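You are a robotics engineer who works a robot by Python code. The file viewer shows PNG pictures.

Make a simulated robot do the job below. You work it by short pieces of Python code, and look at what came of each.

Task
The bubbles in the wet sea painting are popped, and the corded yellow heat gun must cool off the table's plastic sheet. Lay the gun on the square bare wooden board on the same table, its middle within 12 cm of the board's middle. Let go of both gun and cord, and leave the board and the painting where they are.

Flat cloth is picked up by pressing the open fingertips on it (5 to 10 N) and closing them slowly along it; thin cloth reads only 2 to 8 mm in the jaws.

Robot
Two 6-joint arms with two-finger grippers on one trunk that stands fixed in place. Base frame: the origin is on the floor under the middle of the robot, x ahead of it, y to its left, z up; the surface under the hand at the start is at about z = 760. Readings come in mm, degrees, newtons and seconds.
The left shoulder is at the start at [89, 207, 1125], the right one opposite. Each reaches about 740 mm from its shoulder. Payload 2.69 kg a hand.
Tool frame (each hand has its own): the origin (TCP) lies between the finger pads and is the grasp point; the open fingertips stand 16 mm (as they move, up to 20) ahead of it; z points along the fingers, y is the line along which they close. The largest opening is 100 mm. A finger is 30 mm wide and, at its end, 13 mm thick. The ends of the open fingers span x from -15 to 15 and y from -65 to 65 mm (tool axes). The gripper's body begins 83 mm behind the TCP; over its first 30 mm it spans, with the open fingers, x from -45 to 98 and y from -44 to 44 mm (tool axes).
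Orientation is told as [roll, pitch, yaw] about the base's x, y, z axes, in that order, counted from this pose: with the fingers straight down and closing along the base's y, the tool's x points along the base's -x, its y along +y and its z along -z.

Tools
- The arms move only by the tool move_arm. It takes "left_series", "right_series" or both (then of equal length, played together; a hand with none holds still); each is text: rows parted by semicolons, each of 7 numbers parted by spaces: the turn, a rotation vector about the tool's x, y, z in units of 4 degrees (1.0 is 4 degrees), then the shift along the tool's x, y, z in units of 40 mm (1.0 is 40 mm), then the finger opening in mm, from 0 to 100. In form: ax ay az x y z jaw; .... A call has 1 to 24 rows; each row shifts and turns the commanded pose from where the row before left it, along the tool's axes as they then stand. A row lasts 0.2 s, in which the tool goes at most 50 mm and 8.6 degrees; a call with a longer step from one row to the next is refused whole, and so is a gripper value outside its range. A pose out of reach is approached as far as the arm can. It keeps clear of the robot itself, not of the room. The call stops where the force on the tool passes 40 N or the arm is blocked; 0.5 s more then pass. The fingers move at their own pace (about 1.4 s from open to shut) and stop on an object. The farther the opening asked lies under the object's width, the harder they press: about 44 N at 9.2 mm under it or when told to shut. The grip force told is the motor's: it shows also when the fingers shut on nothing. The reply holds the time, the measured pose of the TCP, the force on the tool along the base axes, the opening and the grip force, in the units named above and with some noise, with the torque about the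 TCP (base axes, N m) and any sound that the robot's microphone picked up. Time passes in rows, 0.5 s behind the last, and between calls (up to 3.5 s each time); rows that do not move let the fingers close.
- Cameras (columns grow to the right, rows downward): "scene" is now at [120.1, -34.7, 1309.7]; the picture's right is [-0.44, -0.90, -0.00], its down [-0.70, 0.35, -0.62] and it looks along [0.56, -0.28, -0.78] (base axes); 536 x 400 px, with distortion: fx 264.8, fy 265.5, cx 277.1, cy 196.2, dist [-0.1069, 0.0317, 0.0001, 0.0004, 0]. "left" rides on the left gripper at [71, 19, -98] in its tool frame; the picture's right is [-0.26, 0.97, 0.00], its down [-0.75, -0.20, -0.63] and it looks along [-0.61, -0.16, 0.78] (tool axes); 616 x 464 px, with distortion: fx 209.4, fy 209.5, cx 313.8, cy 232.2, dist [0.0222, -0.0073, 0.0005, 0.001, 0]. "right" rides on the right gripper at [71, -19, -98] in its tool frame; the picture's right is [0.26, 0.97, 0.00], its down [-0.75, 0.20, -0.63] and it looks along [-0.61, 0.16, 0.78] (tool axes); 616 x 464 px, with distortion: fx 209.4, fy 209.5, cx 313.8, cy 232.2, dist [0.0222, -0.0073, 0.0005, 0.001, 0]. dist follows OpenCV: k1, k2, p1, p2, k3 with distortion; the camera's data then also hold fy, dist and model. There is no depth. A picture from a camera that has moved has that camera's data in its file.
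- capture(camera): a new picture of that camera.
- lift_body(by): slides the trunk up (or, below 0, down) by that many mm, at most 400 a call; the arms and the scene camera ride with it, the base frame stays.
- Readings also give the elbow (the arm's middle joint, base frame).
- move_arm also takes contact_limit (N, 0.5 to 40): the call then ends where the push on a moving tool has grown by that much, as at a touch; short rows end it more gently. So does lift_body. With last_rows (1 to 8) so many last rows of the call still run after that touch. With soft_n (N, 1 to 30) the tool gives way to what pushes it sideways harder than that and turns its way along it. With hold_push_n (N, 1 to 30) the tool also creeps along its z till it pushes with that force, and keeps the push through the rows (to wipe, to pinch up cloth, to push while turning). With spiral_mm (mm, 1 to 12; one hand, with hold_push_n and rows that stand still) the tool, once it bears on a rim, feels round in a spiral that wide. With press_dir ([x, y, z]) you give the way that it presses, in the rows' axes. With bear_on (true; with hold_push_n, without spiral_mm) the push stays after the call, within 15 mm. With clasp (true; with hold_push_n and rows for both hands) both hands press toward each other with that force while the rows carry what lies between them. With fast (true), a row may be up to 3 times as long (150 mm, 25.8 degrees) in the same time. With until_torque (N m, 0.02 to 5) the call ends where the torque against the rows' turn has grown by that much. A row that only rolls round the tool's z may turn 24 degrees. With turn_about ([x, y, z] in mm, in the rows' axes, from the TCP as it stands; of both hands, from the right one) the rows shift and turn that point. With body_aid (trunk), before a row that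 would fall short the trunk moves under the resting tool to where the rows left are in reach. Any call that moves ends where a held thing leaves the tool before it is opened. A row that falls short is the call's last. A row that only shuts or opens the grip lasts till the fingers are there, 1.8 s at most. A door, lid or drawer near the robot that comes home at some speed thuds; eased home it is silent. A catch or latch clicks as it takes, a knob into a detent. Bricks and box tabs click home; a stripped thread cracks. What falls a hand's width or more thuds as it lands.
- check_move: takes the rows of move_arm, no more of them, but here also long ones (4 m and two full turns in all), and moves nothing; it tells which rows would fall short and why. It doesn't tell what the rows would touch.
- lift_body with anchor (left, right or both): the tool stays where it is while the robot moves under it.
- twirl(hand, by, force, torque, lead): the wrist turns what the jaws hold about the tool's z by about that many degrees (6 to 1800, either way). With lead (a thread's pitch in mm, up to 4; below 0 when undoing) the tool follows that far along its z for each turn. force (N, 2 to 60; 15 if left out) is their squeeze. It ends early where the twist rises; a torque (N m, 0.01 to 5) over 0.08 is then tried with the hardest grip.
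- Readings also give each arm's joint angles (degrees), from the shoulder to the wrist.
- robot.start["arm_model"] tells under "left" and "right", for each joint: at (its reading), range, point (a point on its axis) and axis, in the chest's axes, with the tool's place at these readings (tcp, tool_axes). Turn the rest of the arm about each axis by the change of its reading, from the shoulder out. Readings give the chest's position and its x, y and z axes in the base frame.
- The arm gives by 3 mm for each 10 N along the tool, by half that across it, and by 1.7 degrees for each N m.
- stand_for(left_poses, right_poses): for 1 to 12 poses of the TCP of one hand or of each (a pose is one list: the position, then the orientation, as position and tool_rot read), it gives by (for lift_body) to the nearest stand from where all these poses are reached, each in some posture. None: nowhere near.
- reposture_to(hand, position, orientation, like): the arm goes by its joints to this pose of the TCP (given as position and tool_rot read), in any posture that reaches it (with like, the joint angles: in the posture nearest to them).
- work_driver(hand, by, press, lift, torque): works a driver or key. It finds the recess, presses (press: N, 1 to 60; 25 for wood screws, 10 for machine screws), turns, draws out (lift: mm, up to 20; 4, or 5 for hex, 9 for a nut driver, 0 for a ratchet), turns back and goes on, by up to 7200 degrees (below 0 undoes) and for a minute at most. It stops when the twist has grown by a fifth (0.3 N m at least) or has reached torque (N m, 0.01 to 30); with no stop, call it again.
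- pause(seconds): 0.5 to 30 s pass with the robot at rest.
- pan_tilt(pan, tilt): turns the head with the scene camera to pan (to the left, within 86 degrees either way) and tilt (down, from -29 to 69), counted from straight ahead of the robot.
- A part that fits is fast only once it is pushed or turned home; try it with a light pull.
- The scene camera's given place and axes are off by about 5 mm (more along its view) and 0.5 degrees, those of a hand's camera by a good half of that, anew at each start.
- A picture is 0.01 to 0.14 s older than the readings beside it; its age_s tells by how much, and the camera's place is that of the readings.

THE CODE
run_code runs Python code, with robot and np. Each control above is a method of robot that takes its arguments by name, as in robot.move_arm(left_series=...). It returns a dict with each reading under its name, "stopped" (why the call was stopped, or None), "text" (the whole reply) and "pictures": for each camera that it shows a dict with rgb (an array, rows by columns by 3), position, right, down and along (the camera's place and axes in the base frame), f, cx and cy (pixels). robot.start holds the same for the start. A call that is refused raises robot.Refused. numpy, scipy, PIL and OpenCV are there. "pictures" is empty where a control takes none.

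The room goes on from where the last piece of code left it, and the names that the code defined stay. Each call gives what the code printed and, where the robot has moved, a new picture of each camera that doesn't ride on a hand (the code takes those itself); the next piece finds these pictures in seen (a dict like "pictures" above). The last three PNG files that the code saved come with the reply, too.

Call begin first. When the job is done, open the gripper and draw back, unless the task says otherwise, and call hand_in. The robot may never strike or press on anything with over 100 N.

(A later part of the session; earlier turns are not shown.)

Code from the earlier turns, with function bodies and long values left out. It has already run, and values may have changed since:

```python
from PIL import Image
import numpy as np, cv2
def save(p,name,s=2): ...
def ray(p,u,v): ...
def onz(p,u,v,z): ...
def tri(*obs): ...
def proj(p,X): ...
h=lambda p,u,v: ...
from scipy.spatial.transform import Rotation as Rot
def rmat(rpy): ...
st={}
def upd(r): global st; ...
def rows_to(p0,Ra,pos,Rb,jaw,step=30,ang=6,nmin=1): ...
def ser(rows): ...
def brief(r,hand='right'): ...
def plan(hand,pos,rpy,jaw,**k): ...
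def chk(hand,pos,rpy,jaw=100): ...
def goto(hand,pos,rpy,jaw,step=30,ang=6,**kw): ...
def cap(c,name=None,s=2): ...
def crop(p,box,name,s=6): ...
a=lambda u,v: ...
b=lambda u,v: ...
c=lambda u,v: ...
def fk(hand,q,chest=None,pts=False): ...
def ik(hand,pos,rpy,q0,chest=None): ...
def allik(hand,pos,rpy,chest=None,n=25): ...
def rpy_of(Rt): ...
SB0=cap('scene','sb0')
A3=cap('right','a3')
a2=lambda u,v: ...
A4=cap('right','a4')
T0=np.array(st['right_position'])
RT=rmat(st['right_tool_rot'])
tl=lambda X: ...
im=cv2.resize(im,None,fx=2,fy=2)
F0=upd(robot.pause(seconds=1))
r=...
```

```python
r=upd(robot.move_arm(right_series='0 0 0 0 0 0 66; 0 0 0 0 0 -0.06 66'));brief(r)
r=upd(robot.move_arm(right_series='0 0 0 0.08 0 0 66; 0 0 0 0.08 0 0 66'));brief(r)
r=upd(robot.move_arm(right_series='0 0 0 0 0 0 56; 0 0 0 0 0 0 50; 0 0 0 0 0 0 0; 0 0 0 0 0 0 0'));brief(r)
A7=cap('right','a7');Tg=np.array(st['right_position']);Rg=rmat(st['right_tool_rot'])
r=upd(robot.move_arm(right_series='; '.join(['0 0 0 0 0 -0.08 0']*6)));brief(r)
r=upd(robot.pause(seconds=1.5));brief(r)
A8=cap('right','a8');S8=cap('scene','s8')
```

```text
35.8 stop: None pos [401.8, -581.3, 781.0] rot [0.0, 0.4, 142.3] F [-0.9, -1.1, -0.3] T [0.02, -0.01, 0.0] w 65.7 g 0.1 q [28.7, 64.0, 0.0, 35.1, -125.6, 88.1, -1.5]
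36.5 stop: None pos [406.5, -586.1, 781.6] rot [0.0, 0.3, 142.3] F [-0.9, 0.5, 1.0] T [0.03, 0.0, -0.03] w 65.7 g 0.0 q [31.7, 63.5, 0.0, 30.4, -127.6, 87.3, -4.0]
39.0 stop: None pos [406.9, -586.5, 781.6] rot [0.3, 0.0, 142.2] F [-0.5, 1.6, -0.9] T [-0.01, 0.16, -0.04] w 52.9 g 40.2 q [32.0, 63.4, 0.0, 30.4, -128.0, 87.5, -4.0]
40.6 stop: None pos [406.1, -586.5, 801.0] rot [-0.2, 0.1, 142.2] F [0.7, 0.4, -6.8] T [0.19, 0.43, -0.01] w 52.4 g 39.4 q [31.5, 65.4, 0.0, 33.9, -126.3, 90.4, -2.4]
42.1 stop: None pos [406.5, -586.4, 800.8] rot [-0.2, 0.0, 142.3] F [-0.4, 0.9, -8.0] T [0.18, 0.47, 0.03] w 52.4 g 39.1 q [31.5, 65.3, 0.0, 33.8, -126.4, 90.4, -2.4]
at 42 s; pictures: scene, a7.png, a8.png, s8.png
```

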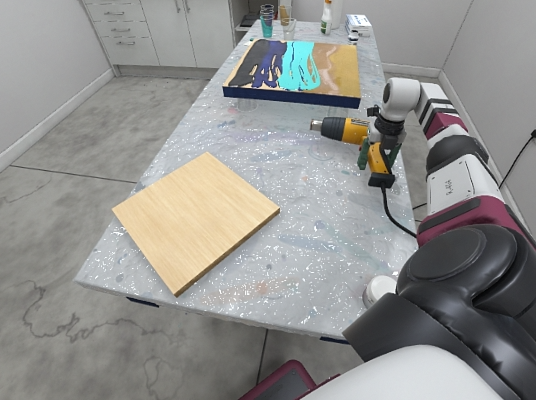

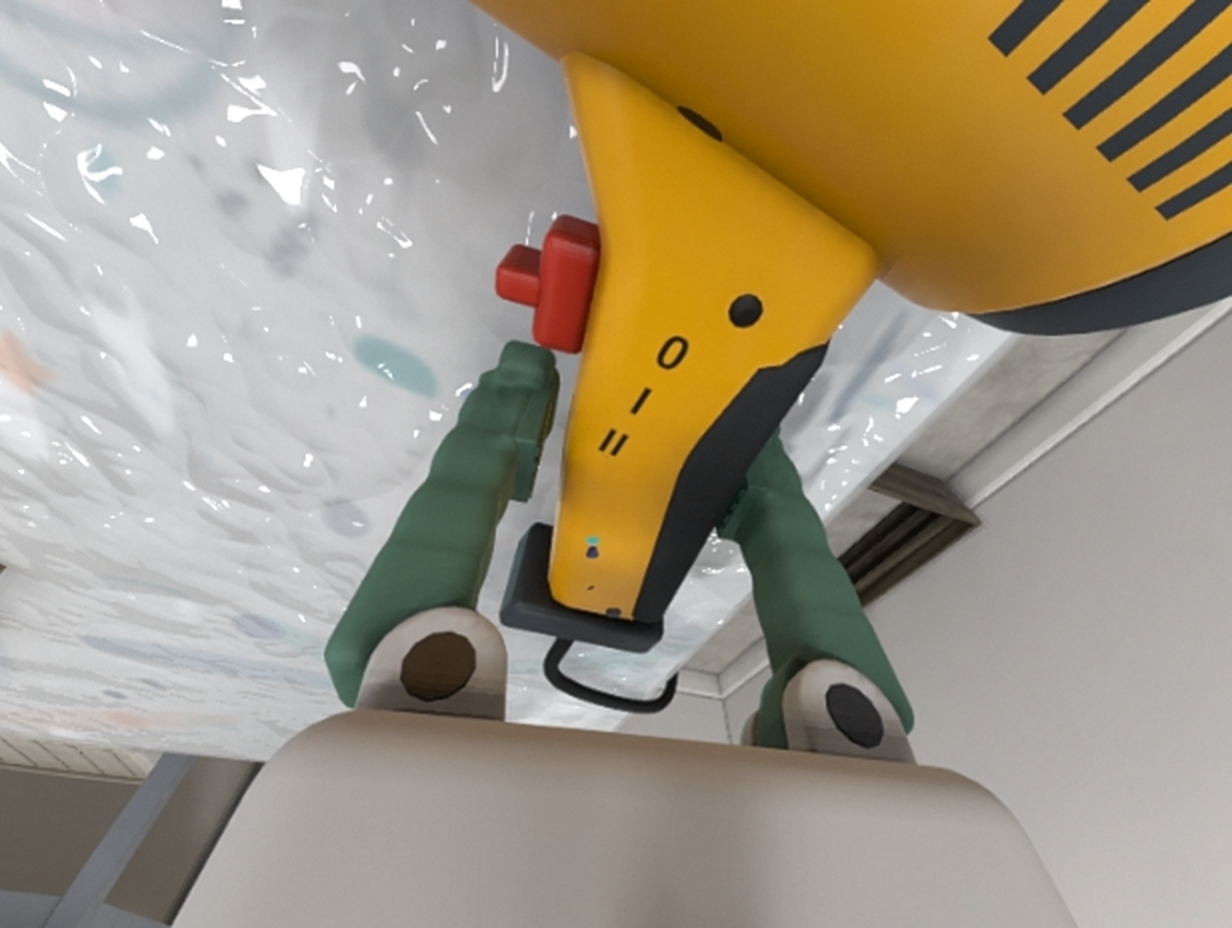

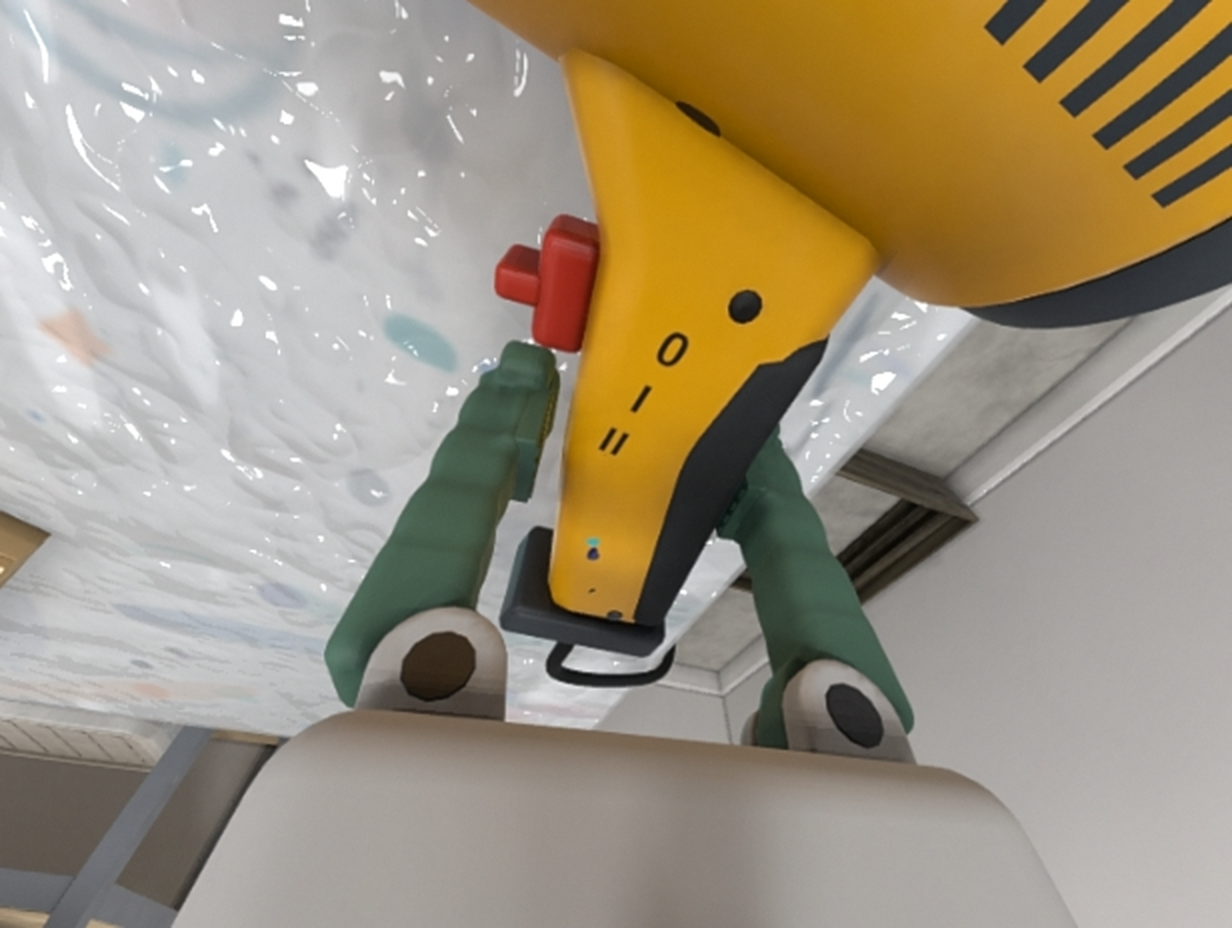

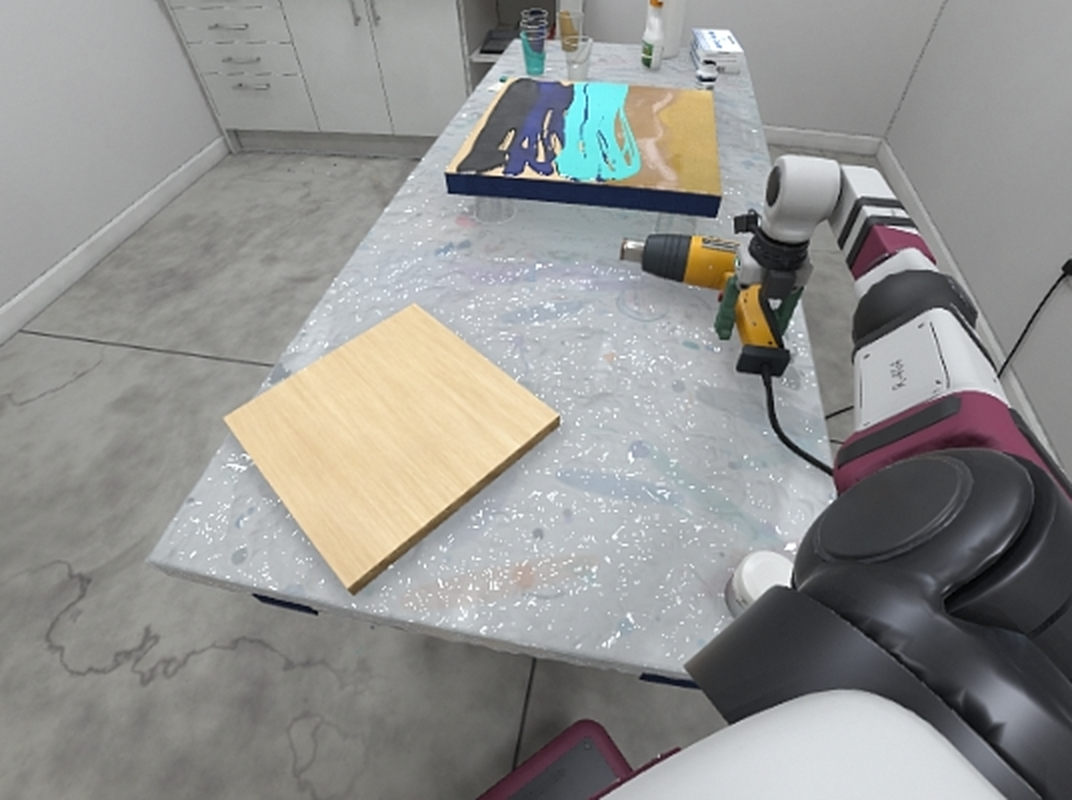

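```python
r=upd(robot.lift_body(by=50));brief(r);print(r['chest position'])
for z in (772,778):
    B=np.array([onz(*h(SB0,*uv),z) for uv in [(559,419),(416,307),(228,421),(355,592)]]);print(B.round(),B.mean(0).round(),np.linalg.norm(B-np.roll(B,1,0),axis=1).round())
B=np.array([[442,-283],[747,-226],[690,75],[389,16.]]);Bc=B.mean(0)
ang=np.radians(10.8);E=np.array([[np.cos(ang),np.sin(ang)],[-np.sin(ang),np.cos(ang)]])
O=np.array([425,-702.]);uu=np.array([.799,.602]);vv=np.array([-.602,.799])
out=[O+u*uu+v*vv for u,v in [(0,-15),(0,15),(12,-36),(12,36),(160,-37),(222,-27),(222,27),(266,-17),(266,17)]]+[np.array([369,-511.]),np.array([324,-552.])]
out=np.array(out)-Tg[:2]
for d in (50,55,60,64,68,72,80,90):
    Q=Rot.from_euler('z',d,degrees=True).as_matrix()[:2,:2];e=(out@Q.T)@E.T
    cen=(e.max(0)+e.min(0))/2;t=Bc-cen@E
    q,err=ik('right',np.r_[t,800],[0,0,142+d],[53,17,0,53,-163,105,-21],[0,0,1130])
    print(d,'extent',(e.max(0)-e.min(0)).round(),'tcp',t.round(),'com',(t+Q@np.array([59,-23])).round(),'root',(t+Q@(np.array([342,-535])-Tg[:2])).round(),q.round(),round(err,1))
```

```text
43.3 stop: None pos [408.8, -588.0, 851.0] rot [-0.1, 0.0, 142.3] F [0.3, -0.5, -7.3] T [0.13, 0.35, 0.01] w 52.4 g 38.9 q [31.7, 65.4, 0.0, 33.9, -126.6, 90.6, -2.4]
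[2.2, -2.1, 1146.0]
[[ 447. -285.  772.]
 [ 752. -229.  772.]
 [ 694.   76.  772.]
 [ 385.   17.  772.]] [ 569. -105.  772.] [309. 310. 310. 315.]
[[ 443. -283.  778.]
 [ 745. -227.  778.]
 [ 688.   74.  778.]
 [ 382.   17.  778.]] [ 564. -105.  778.] [305. 307. 307. 311.]
50 extent [253. 266.] tcp [ 537. -163.] com [ 592. -132.] root [ 456. -179.] [  47.   13.    0.   61. -164.  107.   -5.] 2.4
55 extent [238. 268.] tcp [ 544. -172.] com [ 596. -136.] root [ 464. -195.] [  48.   14.    0.   58. -164.  105.  -11.] 0.4
60 extent [229. 268.] tcp [ 548. -180.] com [ 598. -141.] root [ 471. -211.] [  49.   16.    0.   56. -163.  104.  -17.] 0.0
64 extent [223. 266.] tcp [ 554. -187.] com [ 600. -144.] root [ 479. -223.] [  50.   16.    0.   53. -163.  102.  -21.] 0.0
68 extent [226. 270.] tcp [ 554. -193.] com [ 598. -146.] root [ 482. -233.] [  50.   17.    0.   53. -162.  102.  -26.] 0.0
72 extent [228. 282.] tcp [ 554. -194.] com [ 594. -145.] root [ 485. -239.] [  50.   17.    0.   53. -162.  102.  -30.] 0.0
80 extent [230. 301.] tcp [ 553. -194.] com [ 586. -140.] root [ 491. -249.] [  50.   17.    0.   54. -162.  103.  -38.] 0.0
90 extent [225. 317.] tcp [ 552. -193.] com [ 575. -134.] root [ 500. -258.] [  50.   17.    0.   54. -162.  103.  -48.] 0.0
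at 43 s; pictures: scene
```

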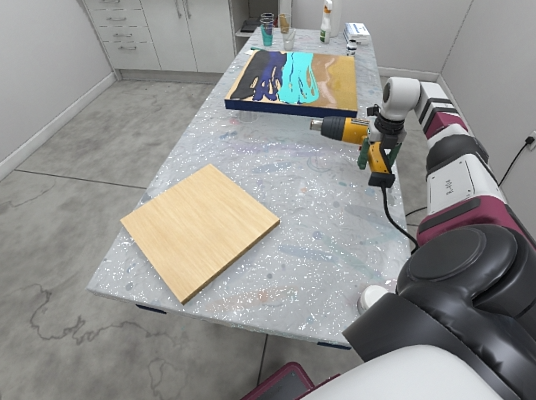

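```python
chk('right',[553,-193,845],[0,0,208],0)
r=goto('right',[440,-480,850],[0,0,160],0,step=10,ang=2,contact_limit=10)
if not r['stopped']: r=goto('right',[480,-380,848],[0,0,177],0,step=10,ang=2,contact_limit=10)
A9=cap('right','a9');S9=cap('scene','s9')
```

```text
every row is in reach
49.0 stop: None pos [438.9, -481.1, 848.9] rot [0.1, 0.1, 160.0] F [-2.0, -1.3, -7.6] T [-0.04, 0.31, 0.26] w 52.4 g 39.5 q [27.4, 58.3, 0.0, 61.0, -127.9, 99.6, 3.3]
53.8 stop: None pos [481.6, -378.3, 847.8] rot [0.3, -0.6, 177.2] F [-2.1, -1.4, -7.2] T [-0.14, 0.44, 0.24] w 52.4 g 39.0 q [34.8, 44.6, 0.0, 68.3, -139.6, 107.9, -2.3]
at 54 s; pictures: scene, a9.png, s9.png
```

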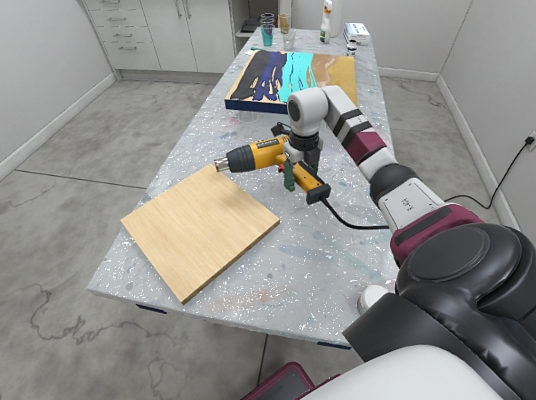

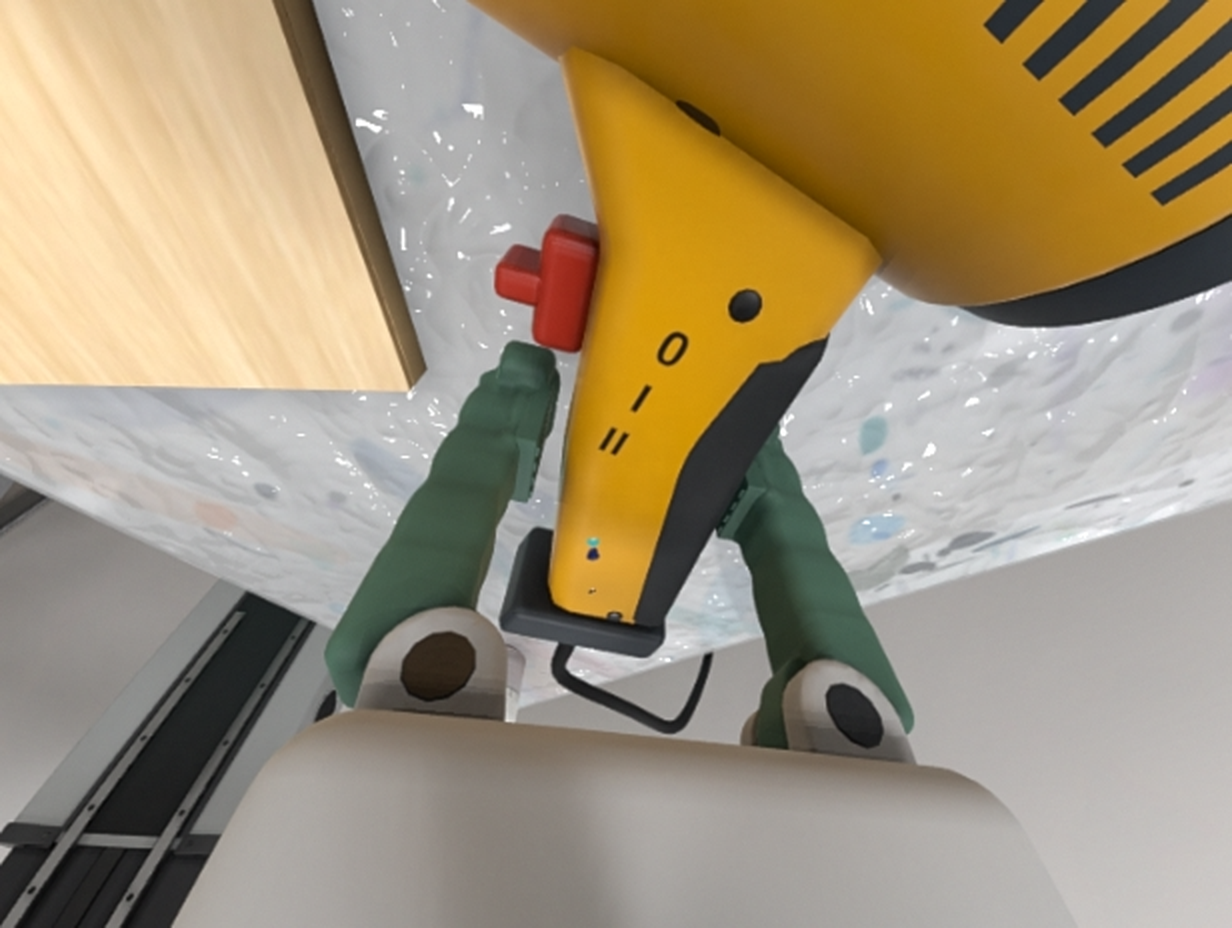

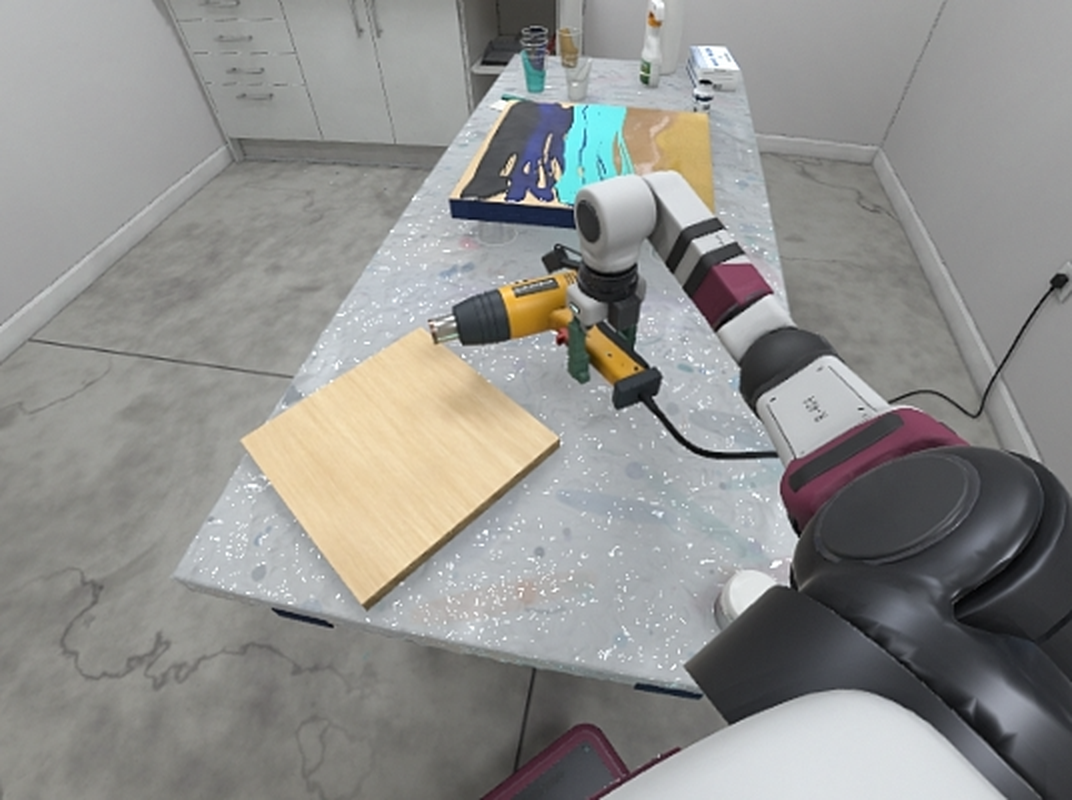

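```python
r=goto('right',[518,-285,846],[0,0,193],0,step=10,ang=2,contact_limit=8)
if not r['stopped']: r=goto('right',[553,-193,842],[0,0,208],0,step=10,ang=2,contact_limit=8)
r=upd(robot.pause(seconds=1));brief(r)
A10=cap('right','a10');S10=cap('scene','s10')
```

```text
58.3 stop: None pos [517.0, -286.2, 848.7] rot [0.3, 0.4, -167.3] F [-1.6, -2.2, -6.8] T [-0.26, 0.42, 0.17] w 52.4 g 39.0 q [41.5, 31.1, 0.0, 69.1, -150.7, 111.2, -11.3]
62.9 stop: None pos [553.2, -192.3, 841.6] rot [0.2, 0.0, -152.3] F [-2.3, -2.1, -8.1] T [-0.4, 0.35, 0.08] w 52.4 g 38.9 q [50.8, 17.8, 0.0, 57.5, -161.7, 107.4, -22.5]
64.0 stop: None pos [553.1, -192.2, 841.7] rot [0.1, 0.0, -152.3] F [0.0, -1.5, -7.0] T [-0.41, 0.36, 0.06] w 52.4 g 38.8 q [50.8, 17.8, 0.0, 57.4, -161.6, 107.5, -22.5]
at 64 s; pictures: scene, a10.png, s10.png
```

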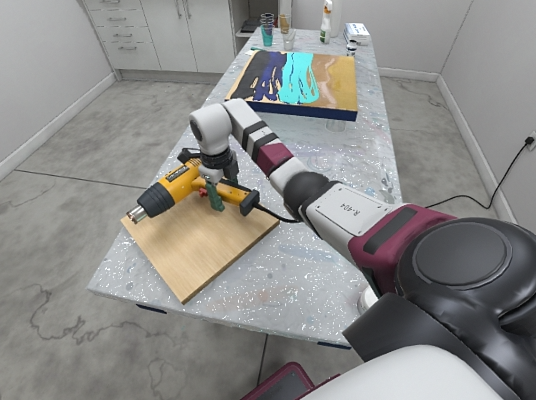

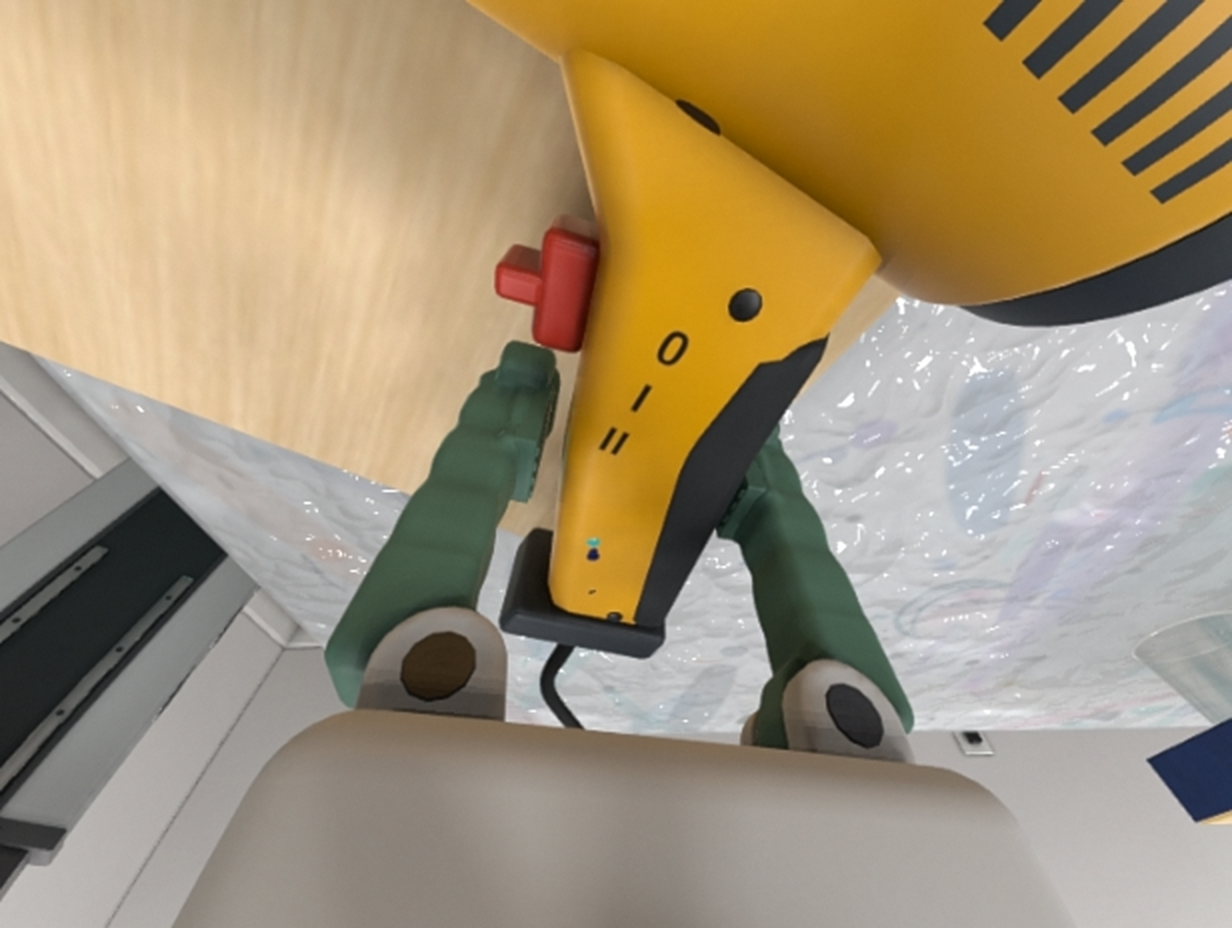

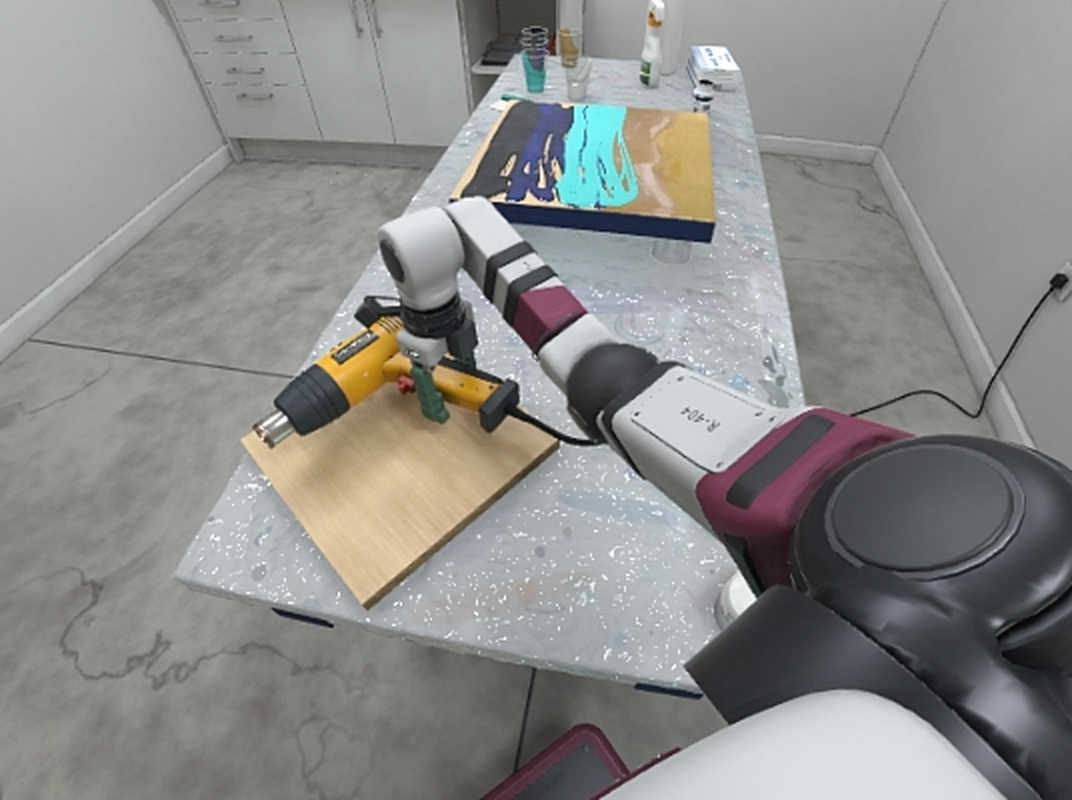

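```python
r=upd(robot.lift_body(by=-25,contact_limit=5));brief(r)
if not r['stopped']:
    r=upd(robot.move_arm(right_series='; '.join(['0 0 0 0 0 0.04 0']*16),contact_limit=4));brief(r)
r=upd(robot.pause(seconds=1));brief(r)
A11=cap('right','a11');S11=cap('scene','s11')
```

```text
66.4 stop: None pos [553.7, -192.7, 816.3] rot [0.1, -0.1, -152.3] F [-1.6, -1.8, -6.1] T [-0.44, 0.41, 0.04] w 52.4 g 38.8 q [51.0, 17.7, 0.0, 56.8, -161.9, 107.1, -22.6]
68.8 stop: stopped in row 10 (right hand): the force on the tool changed by as much as was asked; the commanded pose now lies on the row's line, as far along as the tool got pos [552.3, -190.6, 805.9] rot [0.5, 0.5, -152.4] F [-0.8, -2.0, -4.9] T [-0.2, 0.32, -0.03] w 52.4 g 39.0 q [49.6, 17.2, 0.0, 57.0, -162.4, 105.2, -22.6]
69.8 stop: None pos [553.5, -191.0, 806.0] rot [0.3, 0.3, -152.4] F [-2.7, -1.4, -4.1] T [-0.15, 0.25, 0.09] w 52.4 g 38.5 q [49.9, 17.1, 0.0, 56.3, -162.5, 105.1, -22.8]
at 70 s; pictures: scene, a11.png, s11.png
```

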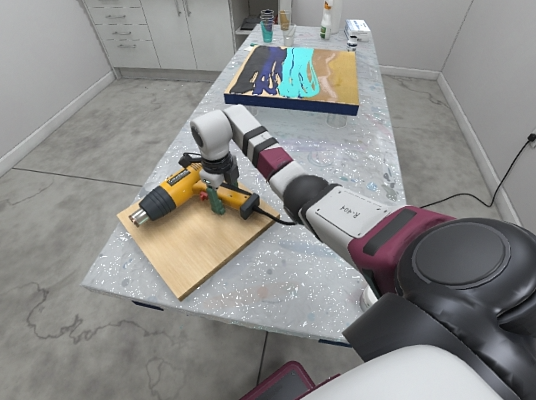

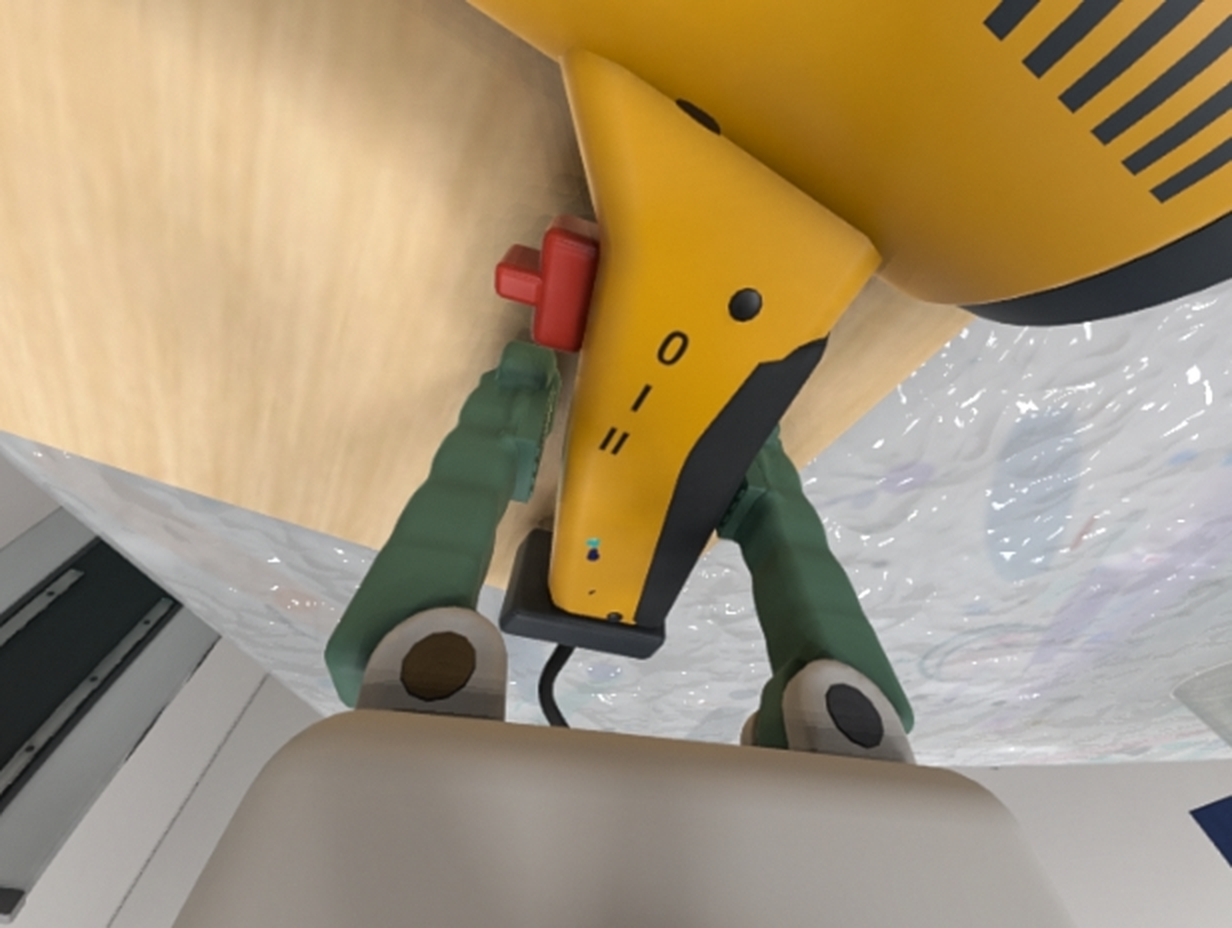

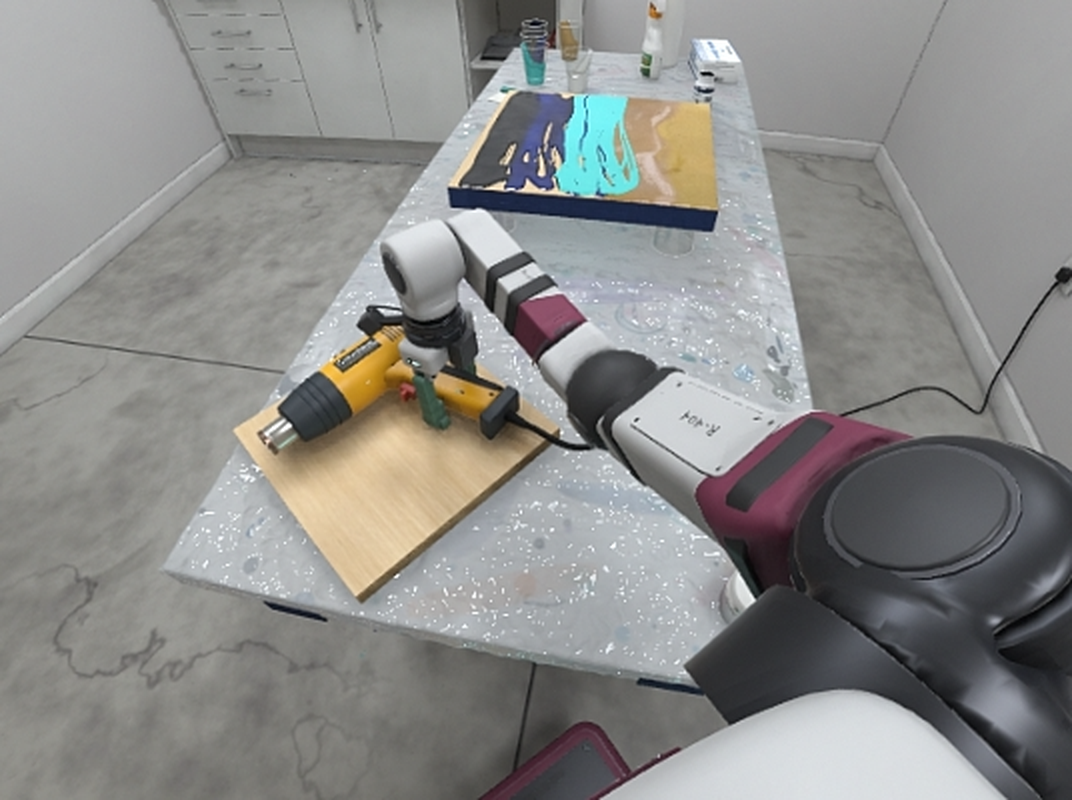

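```python
for i in range(4):
    r=upd(robot.move_arm(right_series='0 0 0 0 0 0.03 0; 0 0 0 0 0 0 0; 0 0 0 0 0 0 0; 0 0 0 0 0 0 0'));brief(r)
    if r['right_force'][2]>-1.2: break
r=upd(robot.move_arm(right_series='0 0 0 0 0 0 50; 0 0 0 0 0 0 55; 0 0 0 0 0 0 62; 0 0 0 0 0 0 72; 0 0 0 0 0 0 82'));brief(r)
r=upd(robot.pause(seconds=1));brief(r)
A12=cap('right','a12');S12=cap('scene','s12')
```

```text
70.7 stop: None pos [553.5, -192.2, 806.5] rot [0.3, 0.2, -152.1] F [-1.8, 0.0, -3.7] T [-0.44, 0.12, 0.11] w 52.4 g 38.3 q [50.1, 17.3, 0.0, 55.8, -162.3, 104.9, -23.2]
71.6 stop: None pos [553.2, -192.2, 804.5] rot [0.5, 0.6, -152.2] F [0.0, 0.4, -1.5] T [-0.43, -0.12, 0.09] w 52.4 g 39.2 q [49.7, 17.3, 0.0, 56.6, -162.3, 104.8, -23.0]
72.5 stop: None pos [553.0, -192.1, 804.0] rot [0.5, 0.8, -152.4] F [0.6, -0.4, -0.7] T [-0.46, -0.26, 0.06] w 52.4 g 38.8 q [49.5, 17.3, 0.0, 56.8, -162.3, 104.6, -22.9]
75.4 stop: None pos [551.5, -193.0, 804.7] rot [-0.3, 0.5, -152.2] F [0.0, -0.5, 0.8] T [0.03, -0.02, -0.04] w 82.3 g 0.0 q [49.5, 17.5, 0.0, 56.3, -161.5, 104.8, -23.1]
76.4 stop: None pos [551.7, -192.8, 805.0] rot [-0.2, 0.5, -152.1] F [-0.7, 0.0, 0.8] T [0.0, -0.03, 0.0] w 82.3 g 0.0 q [49.6, 17.5, 0.0, 56.3, -161.5, 104.8, -23.2]
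at 76 s; pictures: scene, a12.png, s12.png
```

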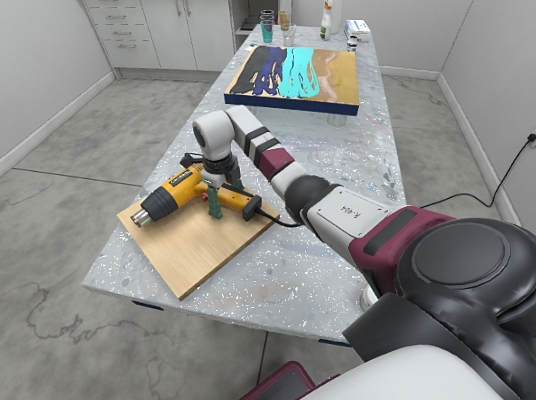

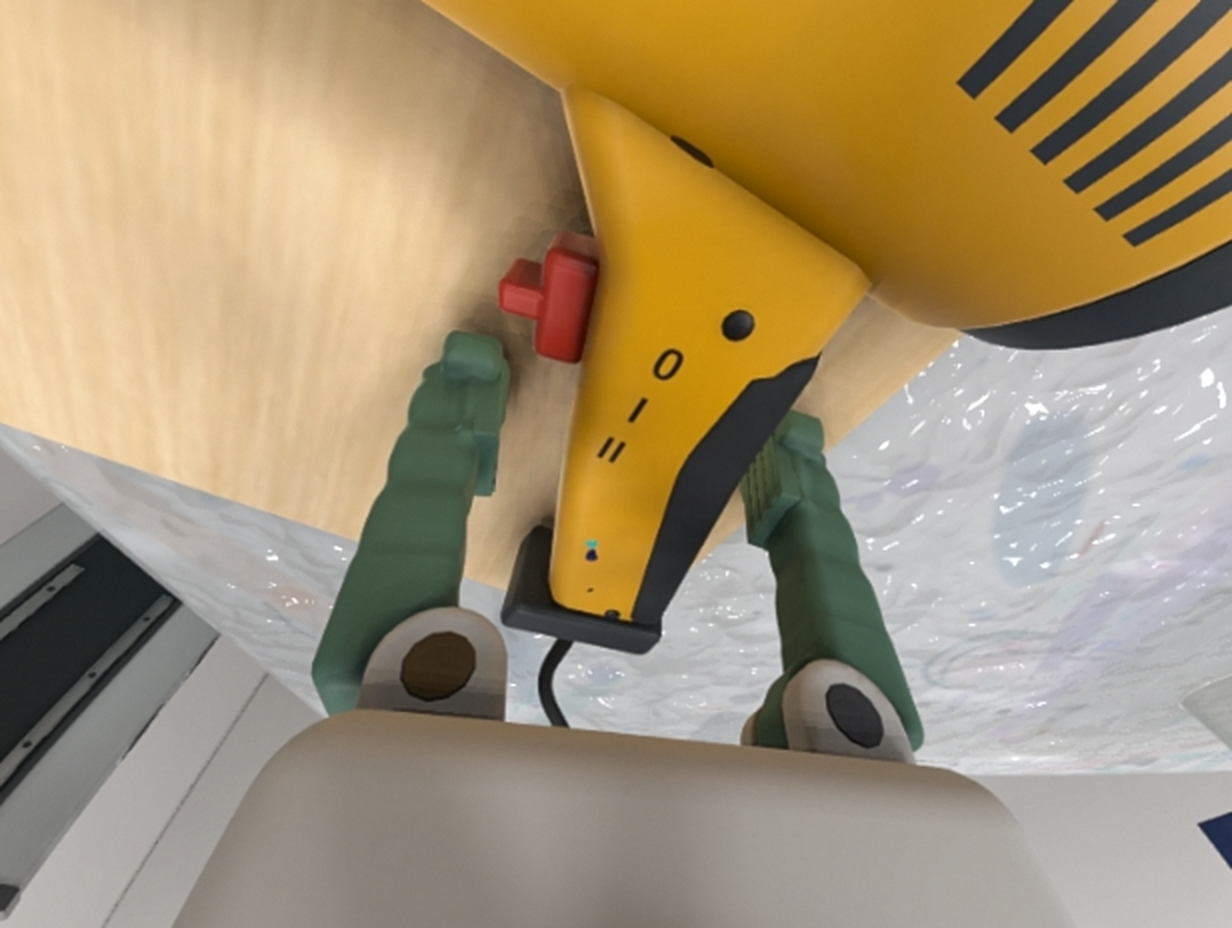

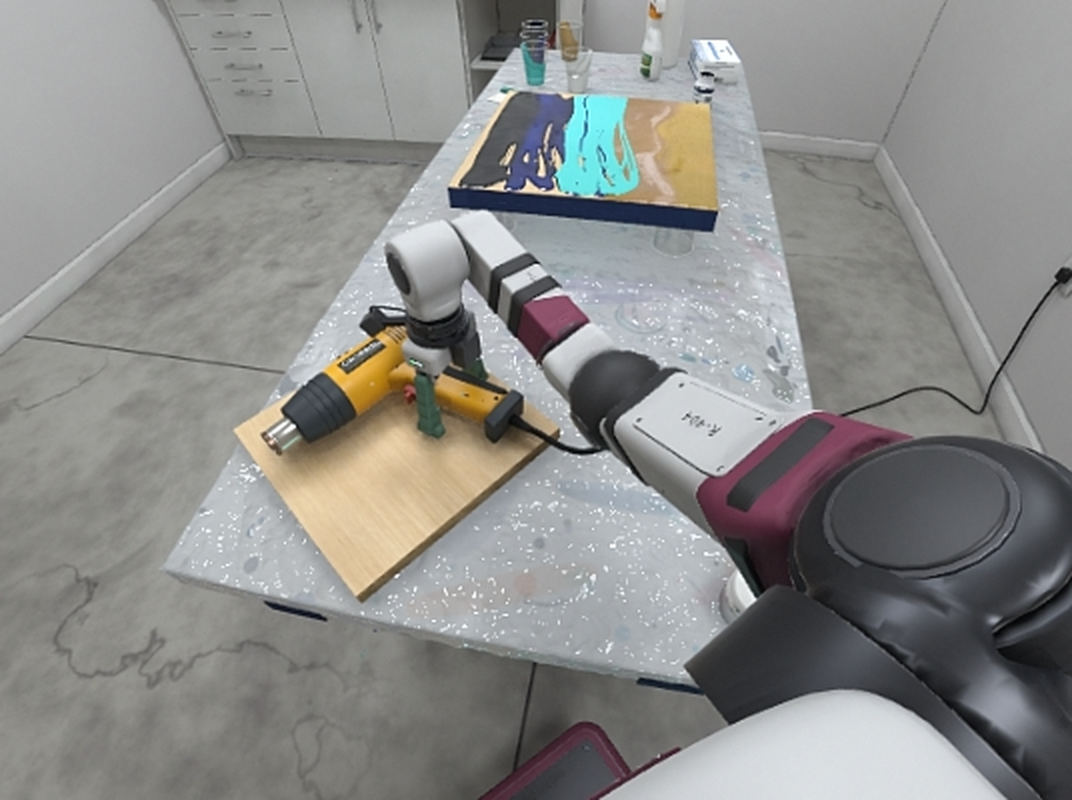

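```python
r=upd(robot.lift_body(by=60,contact_limit=5));brief(r)
if not r['stopped']:
    r=upd(robot.lift_body(by=130));brief(r)
    chk('right',[500,-400,1000],[0,0,175])
A13=cap('right','a13');S13=cap('scene','s13')
```

```text
80.7 stop: None pos [552.1, -192.6, 864.2] rot [-0.2, 0.5, -152.1] F [0.2, 0.4, -0.2] T [-0.03, 0.02, 0.0] w 82.3 g 0.0 q [49.6, 17.6, 0.0, 56.7, -161.4, 105.3, -23.0]
82.8 stop: None pos [551.9, -191.3, 993.8] rot [-0.2, 0.5, -152.1] F [-0.8, -0.7, 0.5] T [0.01, 0.04, -0.01] w 82.3 g 0.1 q [49.6, 17.6, 0.0, 56.8, -161.4, 105.3, -23.1]
every row is in reach
at 83 s; pictures: scene, a13.png, s13.png
```

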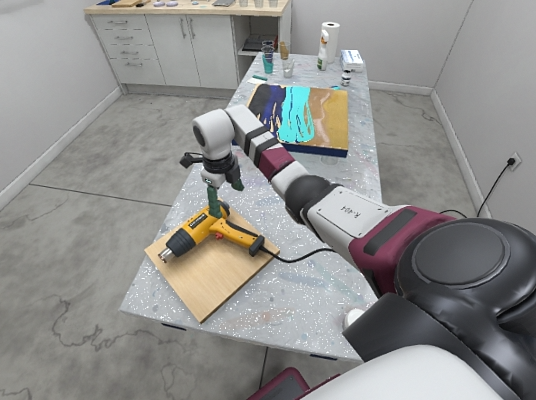

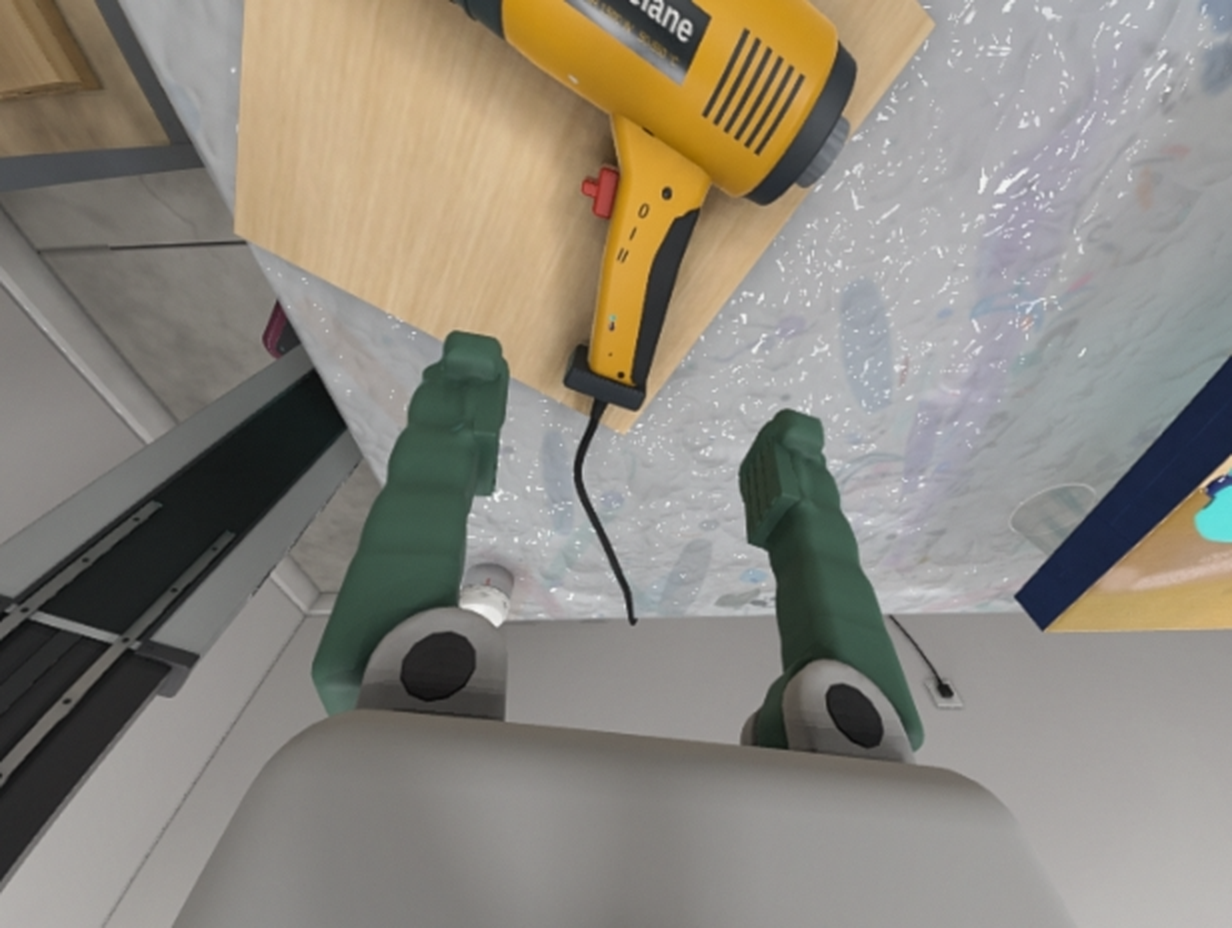

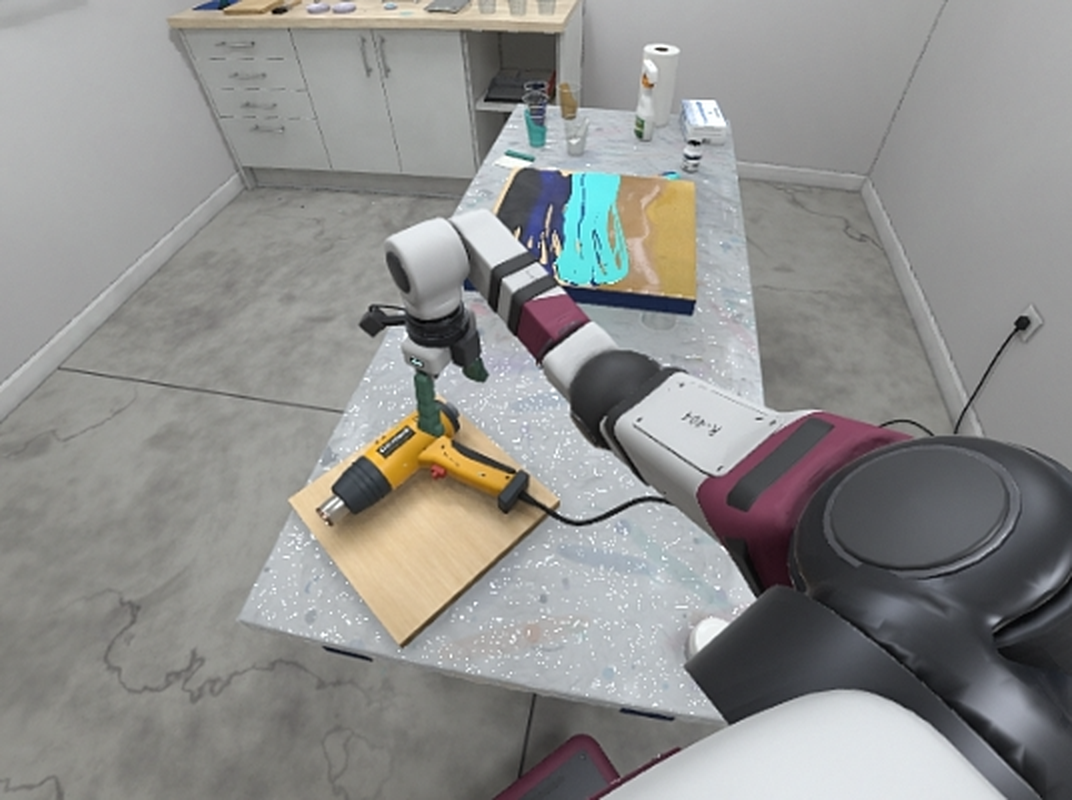

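```python
r=goto('right',[460,-450,1000],[0,0,170],100,step=25)
r=upd(robot.pause(seconds=6));brief(r)
S14=cap('scene','s14')
crop(S14,(130,180,310,330),'c1.png',6)
B2=np.array([onz(*h(S13,*uv),778) for uv in [(560,502),(289,500),(402,643)]]);print('board',B2.round())
print('painting corner',onz(*h(S13,696,298),862).round(),onz(*h(SB0,719,201),862).round())
nz=onz(*h(S13,325,515),815);dl=onz(*h(S13,452,408),815);ft=onz(*h(S13,520,494),800)
print('nozzle',nz.round(),'dial',dl.round(),'foot',ft.round())
bc=(B2[0]+B2[1])[:2]/2
for n,m in dict(barrel_mid=(nz+dl)[:2]/2,three_pt=(nz+dl+ft)[:2]/3).items(): print(n,m.round(),np.linalg.norm(m-bc).round())
d=np.abs(S14['rgb'].astype(int)-S13['rgb'].astype(int)).astype(np.uint8);Image.fromarray(d).resize((1072,800)).save('d.png')
```

```text
85.5 stop: None pos [459.8, -453.2, 1001.7] rot [0.1, -0.4, 170.4] F [0.2, 0.8, 0.3] T [0.0, -0.02, 0.02] w 100.1 g 0.1 q [31.3, 52.7, 0.0, 58.7, -133.7, 100.1, -5.8]
91.5 stop: None pos [461.1, -453.7, 1002.1] rot [0.1, -0.4, 170.2] F [0.8, -0.2, 0.0] T [-0.01, -0.01, 0.0] w 100.1 g 0.2 q [31.4, 52.8, 0.0, 58.6, -133.6, 100.1, -5.9]
board [[ 436. -281.  778.]
 [ 683.   74.  778.]
 [ 384.   15.  778.]]
painting corner [ 603. -719.  862.] [ 605. -719.  862.]
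nozzle [599.  30. 815.] dial [ 669. -222.  815.] foot [ 473. -232.  800.]
barrel_mid [634. -96.] 75.0
three_pt [ 580. -141.] 43.0
at 91 s; pictures: scene, s14.png, c1.png, d.png
```

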